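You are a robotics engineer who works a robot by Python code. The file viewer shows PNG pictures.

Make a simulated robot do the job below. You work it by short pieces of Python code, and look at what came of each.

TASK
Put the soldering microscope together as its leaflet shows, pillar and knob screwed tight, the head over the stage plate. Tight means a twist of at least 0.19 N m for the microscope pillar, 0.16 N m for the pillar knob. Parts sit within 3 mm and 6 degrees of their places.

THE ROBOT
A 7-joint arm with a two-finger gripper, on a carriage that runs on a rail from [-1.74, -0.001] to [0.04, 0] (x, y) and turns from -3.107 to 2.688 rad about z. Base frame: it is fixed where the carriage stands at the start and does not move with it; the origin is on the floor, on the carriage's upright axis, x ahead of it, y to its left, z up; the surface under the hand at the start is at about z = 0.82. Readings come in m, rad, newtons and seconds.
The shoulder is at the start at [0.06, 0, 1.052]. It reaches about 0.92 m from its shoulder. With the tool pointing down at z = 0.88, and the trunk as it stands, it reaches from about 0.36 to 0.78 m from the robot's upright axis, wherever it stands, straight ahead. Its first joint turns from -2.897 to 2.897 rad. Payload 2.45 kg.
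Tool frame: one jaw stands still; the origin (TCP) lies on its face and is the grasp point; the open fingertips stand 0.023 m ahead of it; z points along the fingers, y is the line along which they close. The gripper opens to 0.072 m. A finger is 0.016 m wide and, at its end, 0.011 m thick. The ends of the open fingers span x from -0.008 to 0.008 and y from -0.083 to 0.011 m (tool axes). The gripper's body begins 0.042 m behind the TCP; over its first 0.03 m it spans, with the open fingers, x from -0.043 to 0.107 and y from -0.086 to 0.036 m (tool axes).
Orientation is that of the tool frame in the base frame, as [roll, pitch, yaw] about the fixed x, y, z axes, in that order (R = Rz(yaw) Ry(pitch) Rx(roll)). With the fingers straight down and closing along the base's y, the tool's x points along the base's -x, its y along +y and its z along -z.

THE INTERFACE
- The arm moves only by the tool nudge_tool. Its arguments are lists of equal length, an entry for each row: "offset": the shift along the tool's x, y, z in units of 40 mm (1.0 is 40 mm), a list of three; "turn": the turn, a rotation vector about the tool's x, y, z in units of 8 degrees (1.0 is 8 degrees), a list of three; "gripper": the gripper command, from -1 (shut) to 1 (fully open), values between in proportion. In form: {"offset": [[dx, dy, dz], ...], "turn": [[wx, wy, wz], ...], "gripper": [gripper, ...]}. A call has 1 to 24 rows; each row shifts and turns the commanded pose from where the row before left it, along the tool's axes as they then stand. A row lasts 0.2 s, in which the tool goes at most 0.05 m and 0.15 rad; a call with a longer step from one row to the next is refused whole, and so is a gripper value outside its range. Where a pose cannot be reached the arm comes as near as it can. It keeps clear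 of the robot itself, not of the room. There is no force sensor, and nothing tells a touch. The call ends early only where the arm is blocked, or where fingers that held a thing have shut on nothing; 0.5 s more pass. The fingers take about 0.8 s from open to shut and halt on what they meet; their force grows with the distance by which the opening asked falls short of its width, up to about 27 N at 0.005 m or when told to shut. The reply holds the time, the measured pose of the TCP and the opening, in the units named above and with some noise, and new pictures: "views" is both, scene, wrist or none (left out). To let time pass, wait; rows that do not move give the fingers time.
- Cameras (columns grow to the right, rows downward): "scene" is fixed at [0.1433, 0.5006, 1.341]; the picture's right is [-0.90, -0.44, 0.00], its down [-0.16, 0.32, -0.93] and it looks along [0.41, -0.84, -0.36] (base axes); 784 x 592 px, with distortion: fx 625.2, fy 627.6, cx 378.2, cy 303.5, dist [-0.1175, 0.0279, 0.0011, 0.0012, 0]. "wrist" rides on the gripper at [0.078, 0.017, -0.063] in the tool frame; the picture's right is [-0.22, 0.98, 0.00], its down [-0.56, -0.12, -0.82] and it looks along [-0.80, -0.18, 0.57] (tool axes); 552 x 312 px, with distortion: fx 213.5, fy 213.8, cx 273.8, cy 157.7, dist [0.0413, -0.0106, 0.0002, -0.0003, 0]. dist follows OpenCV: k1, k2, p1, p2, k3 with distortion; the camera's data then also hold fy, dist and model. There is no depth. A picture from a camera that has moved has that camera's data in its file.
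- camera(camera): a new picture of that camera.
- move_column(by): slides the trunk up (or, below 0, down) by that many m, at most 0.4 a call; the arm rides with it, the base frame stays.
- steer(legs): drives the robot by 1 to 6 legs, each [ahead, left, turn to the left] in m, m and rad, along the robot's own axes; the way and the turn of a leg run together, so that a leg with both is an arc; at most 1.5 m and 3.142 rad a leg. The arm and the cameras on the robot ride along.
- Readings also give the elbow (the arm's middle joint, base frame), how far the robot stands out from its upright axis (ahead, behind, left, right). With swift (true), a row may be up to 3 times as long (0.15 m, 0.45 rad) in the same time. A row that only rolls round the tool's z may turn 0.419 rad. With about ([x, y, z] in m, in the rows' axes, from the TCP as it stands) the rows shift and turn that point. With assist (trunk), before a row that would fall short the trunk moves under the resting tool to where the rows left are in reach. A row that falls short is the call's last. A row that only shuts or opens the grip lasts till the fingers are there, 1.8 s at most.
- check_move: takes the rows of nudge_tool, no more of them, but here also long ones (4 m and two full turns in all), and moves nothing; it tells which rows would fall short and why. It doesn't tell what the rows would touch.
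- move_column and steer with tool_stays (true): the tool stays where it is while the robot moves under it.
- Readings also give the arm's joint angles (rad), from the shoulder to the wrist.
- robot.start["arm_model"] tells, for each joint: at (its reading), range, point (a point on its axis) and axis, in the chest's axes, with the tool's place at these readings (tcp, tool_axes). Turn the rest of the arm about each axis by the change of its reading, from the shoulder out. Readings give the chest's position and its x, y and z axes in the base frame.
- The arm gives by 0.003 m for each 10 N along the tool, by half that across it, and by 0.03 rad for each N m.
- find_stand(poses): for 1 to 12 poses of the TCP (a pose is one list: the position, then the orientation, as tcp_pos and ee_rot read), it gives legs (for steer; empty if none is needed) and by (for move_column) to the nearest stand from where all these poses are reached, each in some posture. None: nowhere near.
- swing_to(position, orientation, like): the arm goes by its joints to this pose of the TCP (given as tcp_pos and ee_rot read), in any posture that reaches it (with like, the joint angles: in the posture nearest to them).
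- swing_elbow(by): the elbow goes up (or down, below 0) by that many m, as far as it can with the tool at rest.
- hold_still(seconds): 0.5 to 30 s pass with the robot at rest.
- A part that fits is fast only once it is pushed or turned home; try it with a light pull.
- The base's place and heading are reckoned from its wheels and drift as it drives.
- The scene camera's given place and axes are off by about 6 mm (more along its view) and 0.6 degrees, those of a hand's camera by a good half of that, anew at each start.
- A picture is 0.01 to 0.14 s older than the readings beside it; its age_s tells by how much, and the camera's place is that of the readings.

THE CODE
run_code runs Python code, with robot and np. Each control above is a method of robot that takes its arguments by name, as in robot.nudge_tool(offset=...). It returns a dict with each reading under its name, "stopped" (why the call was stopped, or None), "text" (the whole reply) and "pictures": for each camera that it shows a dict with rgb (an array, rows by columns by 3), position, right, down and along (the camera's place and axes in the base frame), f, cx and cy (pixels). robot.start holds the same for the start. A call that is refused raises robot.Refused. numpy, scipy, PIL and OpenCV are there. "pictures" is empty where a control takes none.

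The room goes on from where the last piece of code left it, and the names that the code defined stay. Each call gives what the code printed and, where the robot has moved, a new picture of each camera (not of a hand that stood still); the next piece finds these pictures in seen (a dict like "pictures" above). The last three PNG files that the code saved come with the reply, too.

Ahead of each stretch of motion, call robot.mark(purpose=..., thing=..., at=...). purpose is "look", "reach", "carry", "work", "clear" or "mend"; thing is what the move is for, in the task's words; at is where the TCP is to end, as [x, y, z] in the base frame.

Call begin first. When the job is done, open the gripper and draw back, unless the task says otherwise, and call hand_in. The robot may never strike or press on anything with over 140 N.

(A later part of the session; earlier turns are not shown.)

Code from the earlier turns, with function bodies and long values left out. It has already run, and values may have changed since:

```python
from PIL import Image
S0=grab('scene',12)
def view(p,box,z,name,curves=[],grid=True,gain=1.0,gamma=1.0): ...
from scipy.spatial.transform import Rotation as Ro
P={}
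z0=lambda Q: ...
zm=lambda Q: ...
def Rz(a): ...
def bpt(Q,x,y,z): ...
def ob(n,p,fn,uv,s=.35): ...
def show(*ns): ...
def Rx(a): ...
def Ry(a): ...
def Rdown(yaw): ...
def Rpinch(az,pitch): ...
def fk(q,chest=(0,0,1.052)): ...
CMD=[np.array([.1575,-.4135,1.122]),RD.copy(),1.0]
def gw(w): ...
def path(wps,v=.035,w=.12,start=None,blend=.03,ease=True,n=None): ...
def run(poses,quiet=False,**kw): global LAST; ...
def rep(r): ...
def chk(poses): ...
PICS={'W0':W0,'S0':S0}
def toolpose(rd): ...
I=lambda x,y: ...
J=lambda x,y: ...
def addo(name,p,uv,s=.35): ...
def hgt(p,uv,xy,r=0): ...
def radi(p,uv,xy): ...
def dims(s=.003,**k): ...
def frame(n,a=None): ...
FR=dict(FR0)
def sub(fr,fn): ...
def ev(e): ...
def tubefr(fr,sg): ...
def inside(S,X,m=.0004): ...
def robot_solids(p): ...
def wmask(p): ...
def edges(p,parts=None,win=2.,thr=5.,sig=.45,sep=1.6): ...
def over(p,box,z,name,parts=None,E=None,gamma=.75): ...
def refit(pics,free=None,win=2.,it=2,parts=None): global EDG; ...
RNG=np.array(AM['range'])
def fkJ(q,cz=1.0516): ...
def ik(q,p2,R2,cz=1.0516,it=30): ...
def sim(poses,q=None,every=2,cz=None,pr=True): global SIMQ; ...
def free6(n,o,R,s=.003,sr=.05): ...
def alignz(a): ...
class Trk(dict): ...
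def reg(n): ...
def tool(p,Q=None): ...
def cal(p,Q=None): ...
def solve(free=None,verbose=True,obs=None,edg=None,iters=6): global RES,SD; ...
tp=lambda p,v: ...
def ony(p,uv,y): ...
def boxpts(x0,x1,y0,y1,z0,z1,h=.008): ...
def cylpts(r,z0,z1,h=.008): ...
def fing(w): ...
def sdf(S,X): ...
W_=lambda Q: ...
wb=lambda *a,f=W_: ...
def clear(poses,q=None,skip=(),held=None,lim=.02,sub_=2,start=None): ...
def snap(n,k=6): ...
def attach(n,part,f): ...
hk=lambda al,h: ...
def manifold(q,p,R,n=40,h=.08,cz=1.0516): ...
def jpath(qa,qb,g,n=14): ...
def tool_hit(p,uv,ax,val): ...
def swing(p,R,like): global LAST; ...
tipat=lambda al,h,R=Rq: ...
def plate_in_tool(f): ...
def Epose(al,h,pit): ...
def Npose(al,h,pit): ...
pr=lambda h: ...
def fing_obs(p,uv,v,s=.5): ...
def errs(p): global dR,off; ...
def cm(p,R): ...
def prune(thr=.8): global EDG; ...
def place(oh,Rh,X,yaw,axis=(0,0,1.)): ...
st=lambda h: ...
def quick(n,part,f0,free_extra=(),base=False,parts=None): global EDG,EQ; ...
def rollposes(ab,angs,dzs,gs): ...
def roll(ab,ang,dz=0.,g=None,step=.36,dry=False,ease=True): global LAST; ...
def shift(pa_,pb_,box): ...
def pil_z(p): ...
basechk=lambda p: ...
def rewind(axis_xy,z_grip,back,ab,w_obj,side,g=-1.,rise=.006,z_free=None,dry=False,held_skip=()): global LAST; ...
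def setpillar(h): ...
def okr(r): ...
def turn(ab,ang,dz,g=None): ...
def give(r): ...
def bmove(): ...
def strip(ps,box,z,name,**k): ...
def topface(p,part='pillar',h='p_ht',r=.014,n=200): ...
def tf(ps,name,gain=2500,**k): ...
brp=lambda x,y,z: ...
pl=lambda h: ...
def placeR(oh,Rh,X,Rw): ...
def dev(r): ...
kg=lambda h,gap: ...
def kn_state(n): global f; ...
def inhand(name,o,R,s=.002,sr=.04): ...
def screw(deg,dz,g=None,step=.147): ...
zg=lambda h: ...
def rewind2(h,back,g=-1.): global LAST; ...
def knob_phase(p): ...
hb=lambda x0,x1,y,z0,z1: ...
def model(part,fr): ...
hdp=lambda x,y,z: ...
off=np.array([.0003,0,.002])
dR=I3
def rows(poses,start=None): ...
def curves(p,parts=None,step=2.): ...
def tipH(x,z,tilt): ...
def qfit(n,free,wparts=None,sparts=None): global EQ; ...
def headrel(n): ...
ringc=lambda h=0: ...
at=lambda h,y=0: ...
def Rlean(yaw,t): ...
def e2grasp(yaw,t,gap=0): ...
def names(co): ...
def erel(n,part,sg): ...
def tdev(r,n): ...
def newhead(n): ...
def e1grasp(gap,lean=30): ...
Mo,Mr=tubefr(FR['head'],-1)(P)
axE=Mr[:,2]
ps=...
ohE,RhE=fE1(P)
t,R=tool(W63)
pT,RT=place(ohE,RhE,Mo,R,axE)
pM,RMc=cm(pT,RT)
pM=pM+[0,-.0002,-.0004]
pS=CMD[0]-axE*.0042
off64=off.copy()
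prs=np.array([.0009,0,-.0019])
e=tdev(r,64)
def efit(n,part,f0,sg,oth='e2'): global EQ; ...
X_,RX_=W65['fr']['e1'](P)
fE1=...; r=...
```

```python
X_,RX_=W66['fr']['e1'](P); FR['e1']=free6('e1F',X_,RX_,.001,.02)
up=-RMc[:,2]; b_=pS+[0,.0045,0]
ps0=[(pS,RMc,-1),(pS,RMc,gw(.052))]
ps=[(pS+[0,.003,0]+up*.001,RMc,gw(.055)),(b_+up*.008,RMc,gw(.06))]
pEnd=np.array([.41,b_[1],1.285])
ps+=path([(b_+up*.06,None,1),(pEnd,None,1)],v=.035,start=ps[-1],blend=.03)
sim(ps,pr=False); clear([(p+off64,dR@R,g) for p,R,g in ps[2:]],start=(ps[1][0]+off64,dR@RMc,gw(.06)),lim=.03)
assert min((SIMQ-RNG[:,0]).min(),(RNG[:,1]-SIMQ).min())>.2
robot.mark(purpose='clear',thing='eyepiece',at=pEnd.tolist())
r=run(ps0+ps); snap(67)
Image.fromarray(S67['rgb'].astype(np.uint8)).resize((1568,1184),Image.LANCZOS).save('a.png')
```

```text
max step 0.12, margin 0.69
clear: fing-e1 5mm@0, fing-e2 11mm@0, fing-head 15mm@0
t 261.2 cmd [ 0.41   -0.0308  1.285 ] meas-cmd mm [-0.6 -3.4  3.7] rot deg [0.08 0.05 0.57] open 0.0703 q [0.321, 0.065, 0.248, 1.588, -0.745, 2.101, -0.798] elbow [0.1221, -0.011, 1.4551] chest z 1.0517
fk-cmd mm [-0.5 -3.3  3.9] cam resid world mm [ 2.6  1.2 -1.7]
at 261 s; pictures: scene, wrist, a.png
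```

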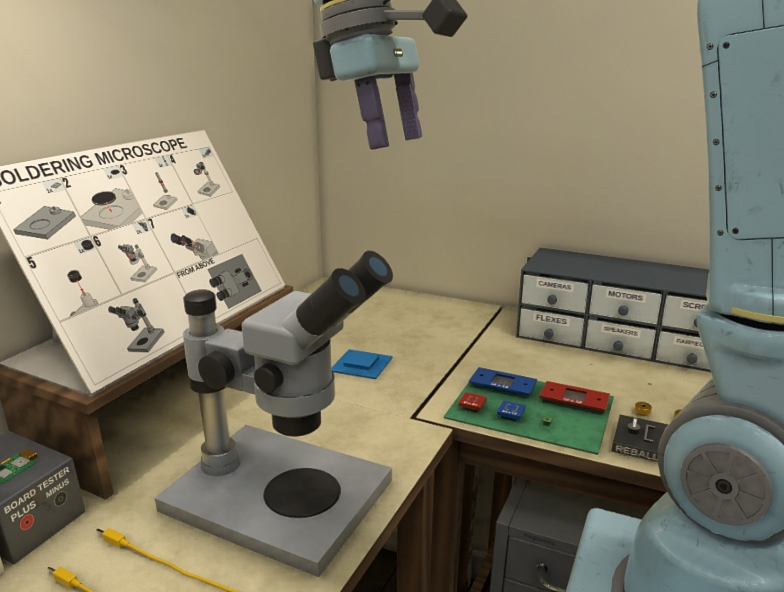

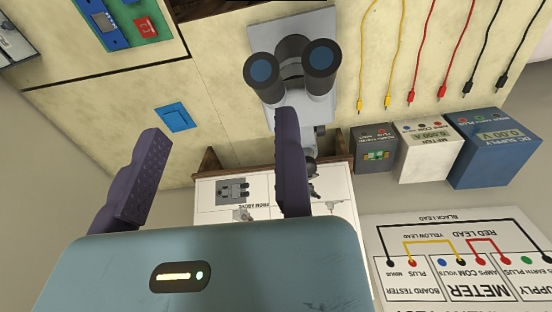

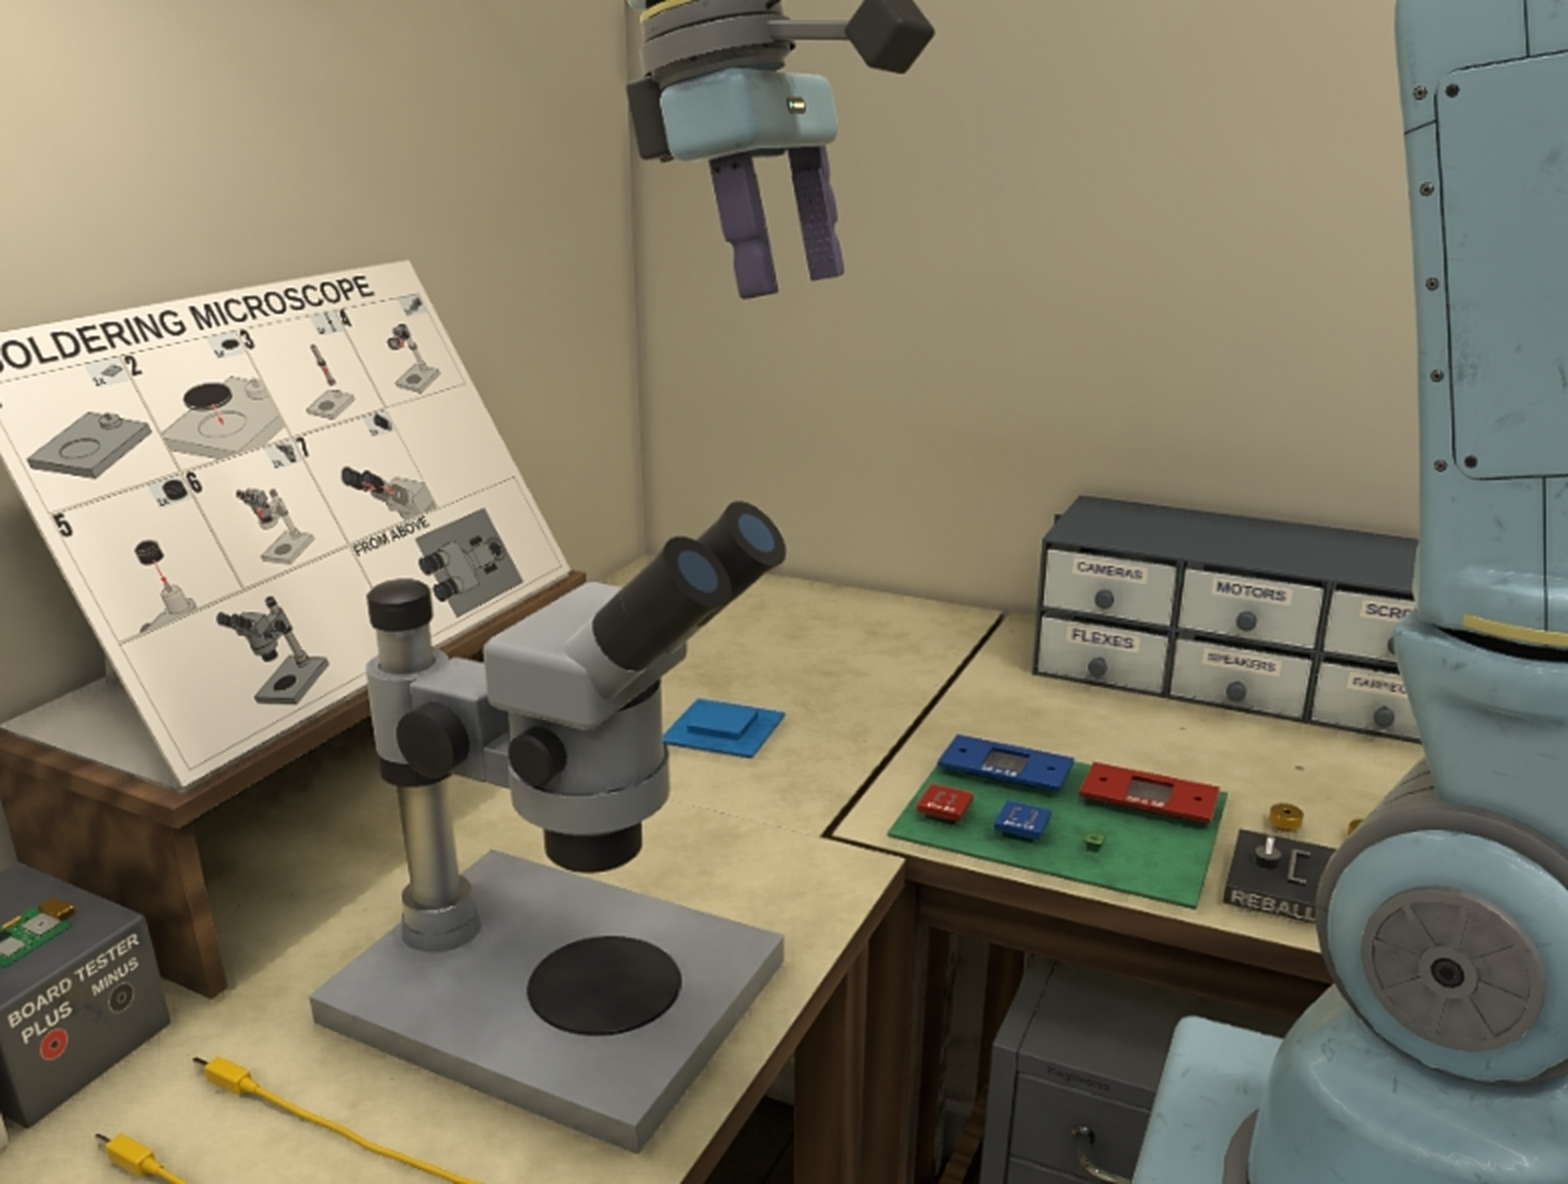

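```python
snap(68,10); newhead(68)
o,R=FR['e2'](P); FR['e2']=free6('e2G',o,R,.001,.02)
for c in 'SW': PICS[c+'68']['fr']['e2']=FR['e2']
for win in (3,2,1.5):
    EQ=edges(W68,['head','e1','e2','knob','base','plate'],win)+edges(S68,['head','e1','e2'],min(win,2))
    solve(['hd68_o','hd68_a','e2G_o','e2G_a','e1F_o','e1F_a','T68'],False,obs=[],edg=EQ)
o,R=FR['head'](P); pc0=bpt(P,-P['b_d'],0,0)
print('head-plate xy mm',((o-pc0)[:2]*1000).round(1),'at ring',((o+R[:,2]*P['h_z1']-pc0)[:2]*1000).round(1),'shoulder over ring mm',((o+R[:,2]*P['h_z1']-ringc())[2]*1000).round(2))
print('head rot',np.degrees(Ro.from_matrix(R).as_rotvec()).round(2),'base yaw',np.degrees(P['ba']).round(2))
erel(68,'e2',1); erel(68,'e1',-1); basechk(S68)
print('knob',shift(S50,S68,(183,288,218,320)),'pillar foot',shift(S50,S68,(198,420,242,478)),'plate',shift(S50,S68,(260,464,345,520)))
over(S68,(150,240,410,580),3.6,'a.png')
Image.fromarray(np.concatenate([S0['rgb'],S68['rgb']],1).astype(np.uint8)).save('b.png')
view(S68,(0,125,300,400),4.5,'c.png',grid=False)
```

```text
fk-cmd mm [-0.5 -3.3  3.9] cam resid world mm [ 2.6  1.2 -1.7]
head-plate xy mm [ 1.2 -1.3] at ring [ 0.5 -1. ] shoulder over ring mm 0.2
head rot [-0.27 -0.67  0.41] base yaw 0.09
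tip in tube frame mm [ -0.48  -0.36 -21.34] axis deg [0.1  0.24]
tip in tube frame mm [ -0.49  -0.15 -21.68] axis deg [-0.08 -0.12]
base corners px (array([ 0.09, -0.31]), 0.961) (array([ 0.26, -0.11]), 0.995)
knob (array([-0.02,  0.02]), 1.0) pillar foot (array([-0.02,  0.01]), 0.999) plate (array([-0.04,  0.01]), 0.999)
at 261 s; pictures: a.png, b.png, c.png
```

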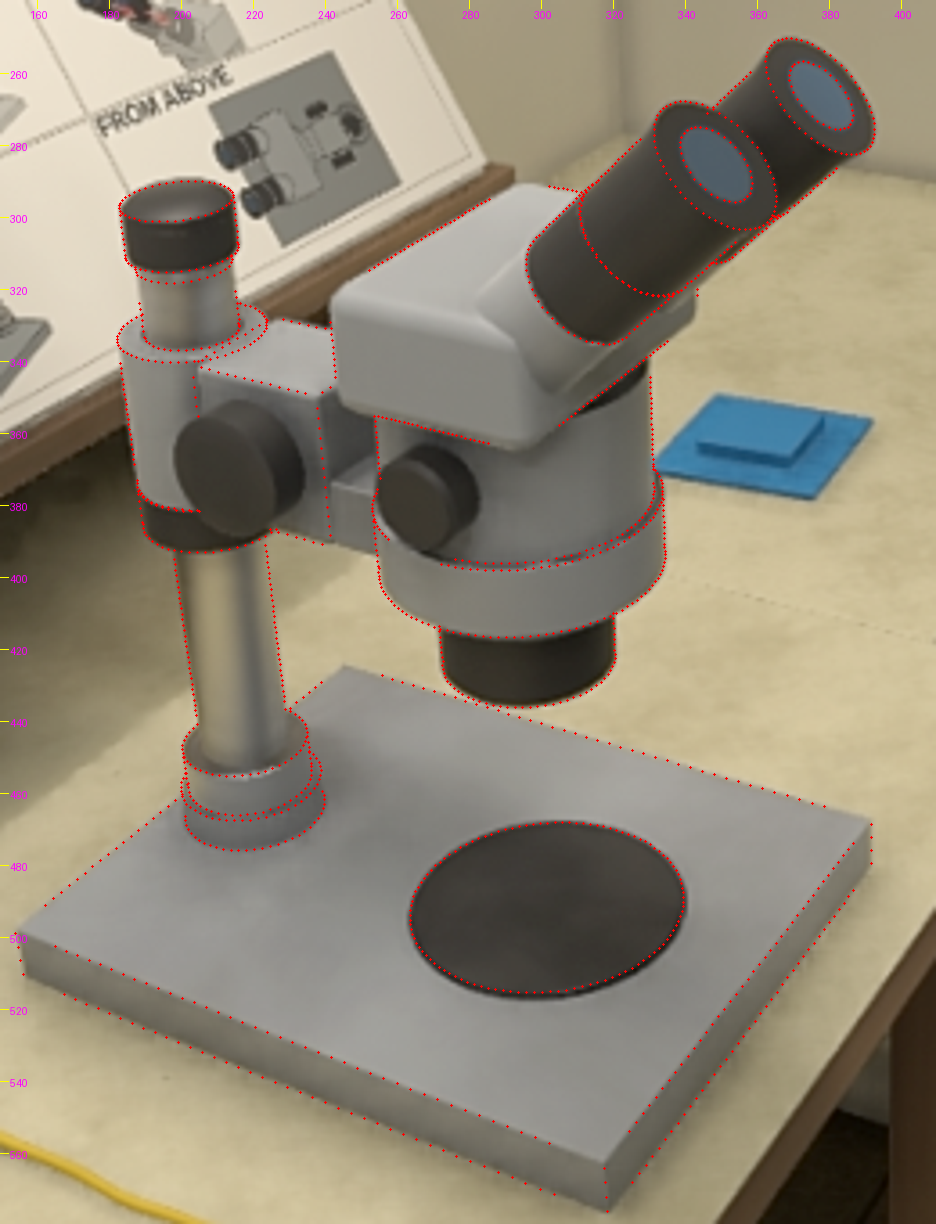

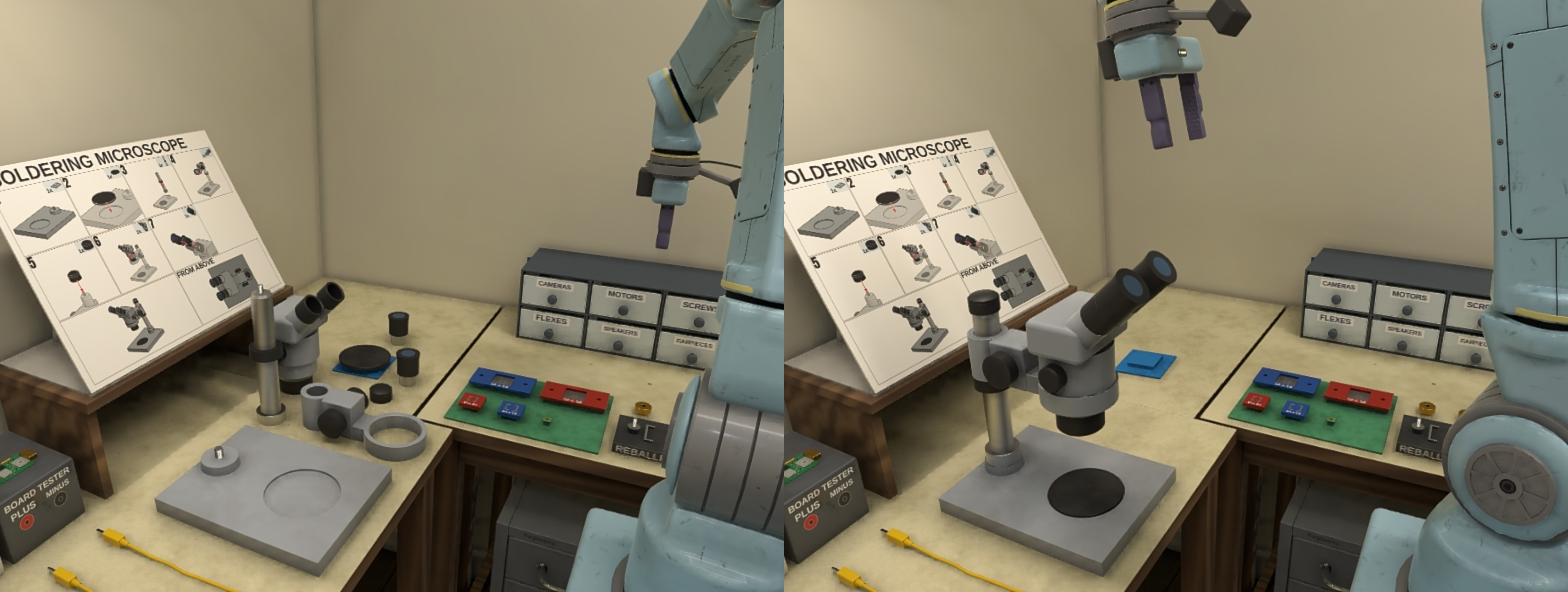

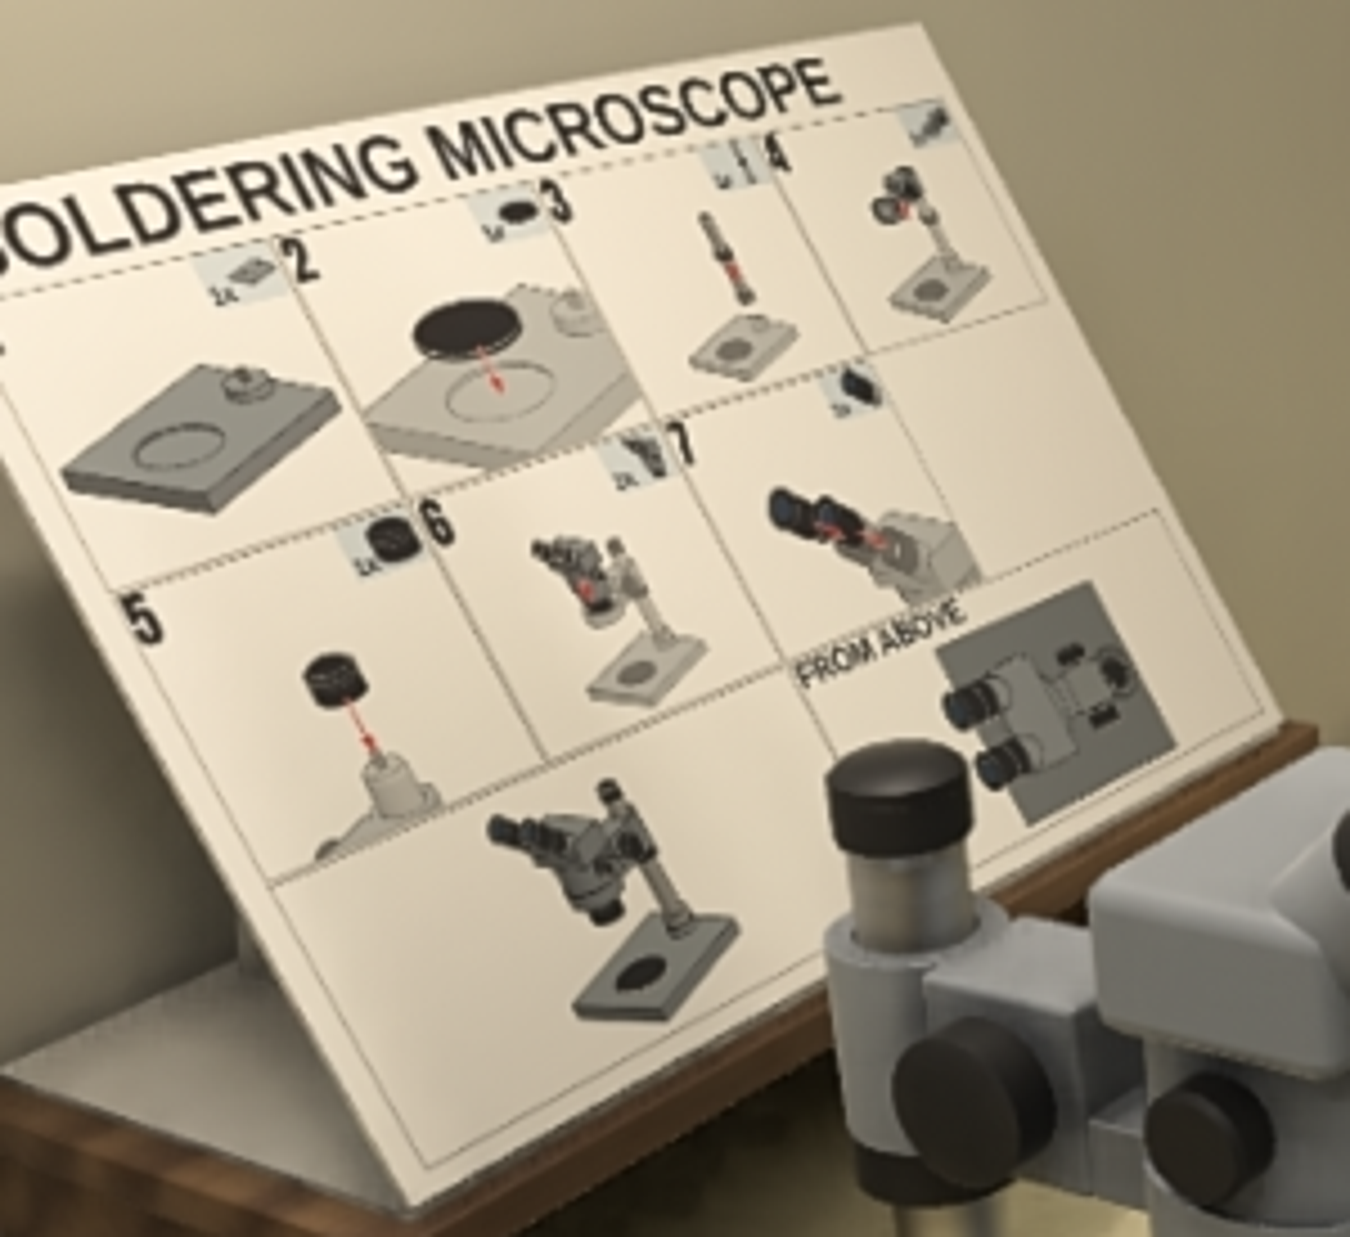

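Request:
hand_in()

```text
Handed in.
```

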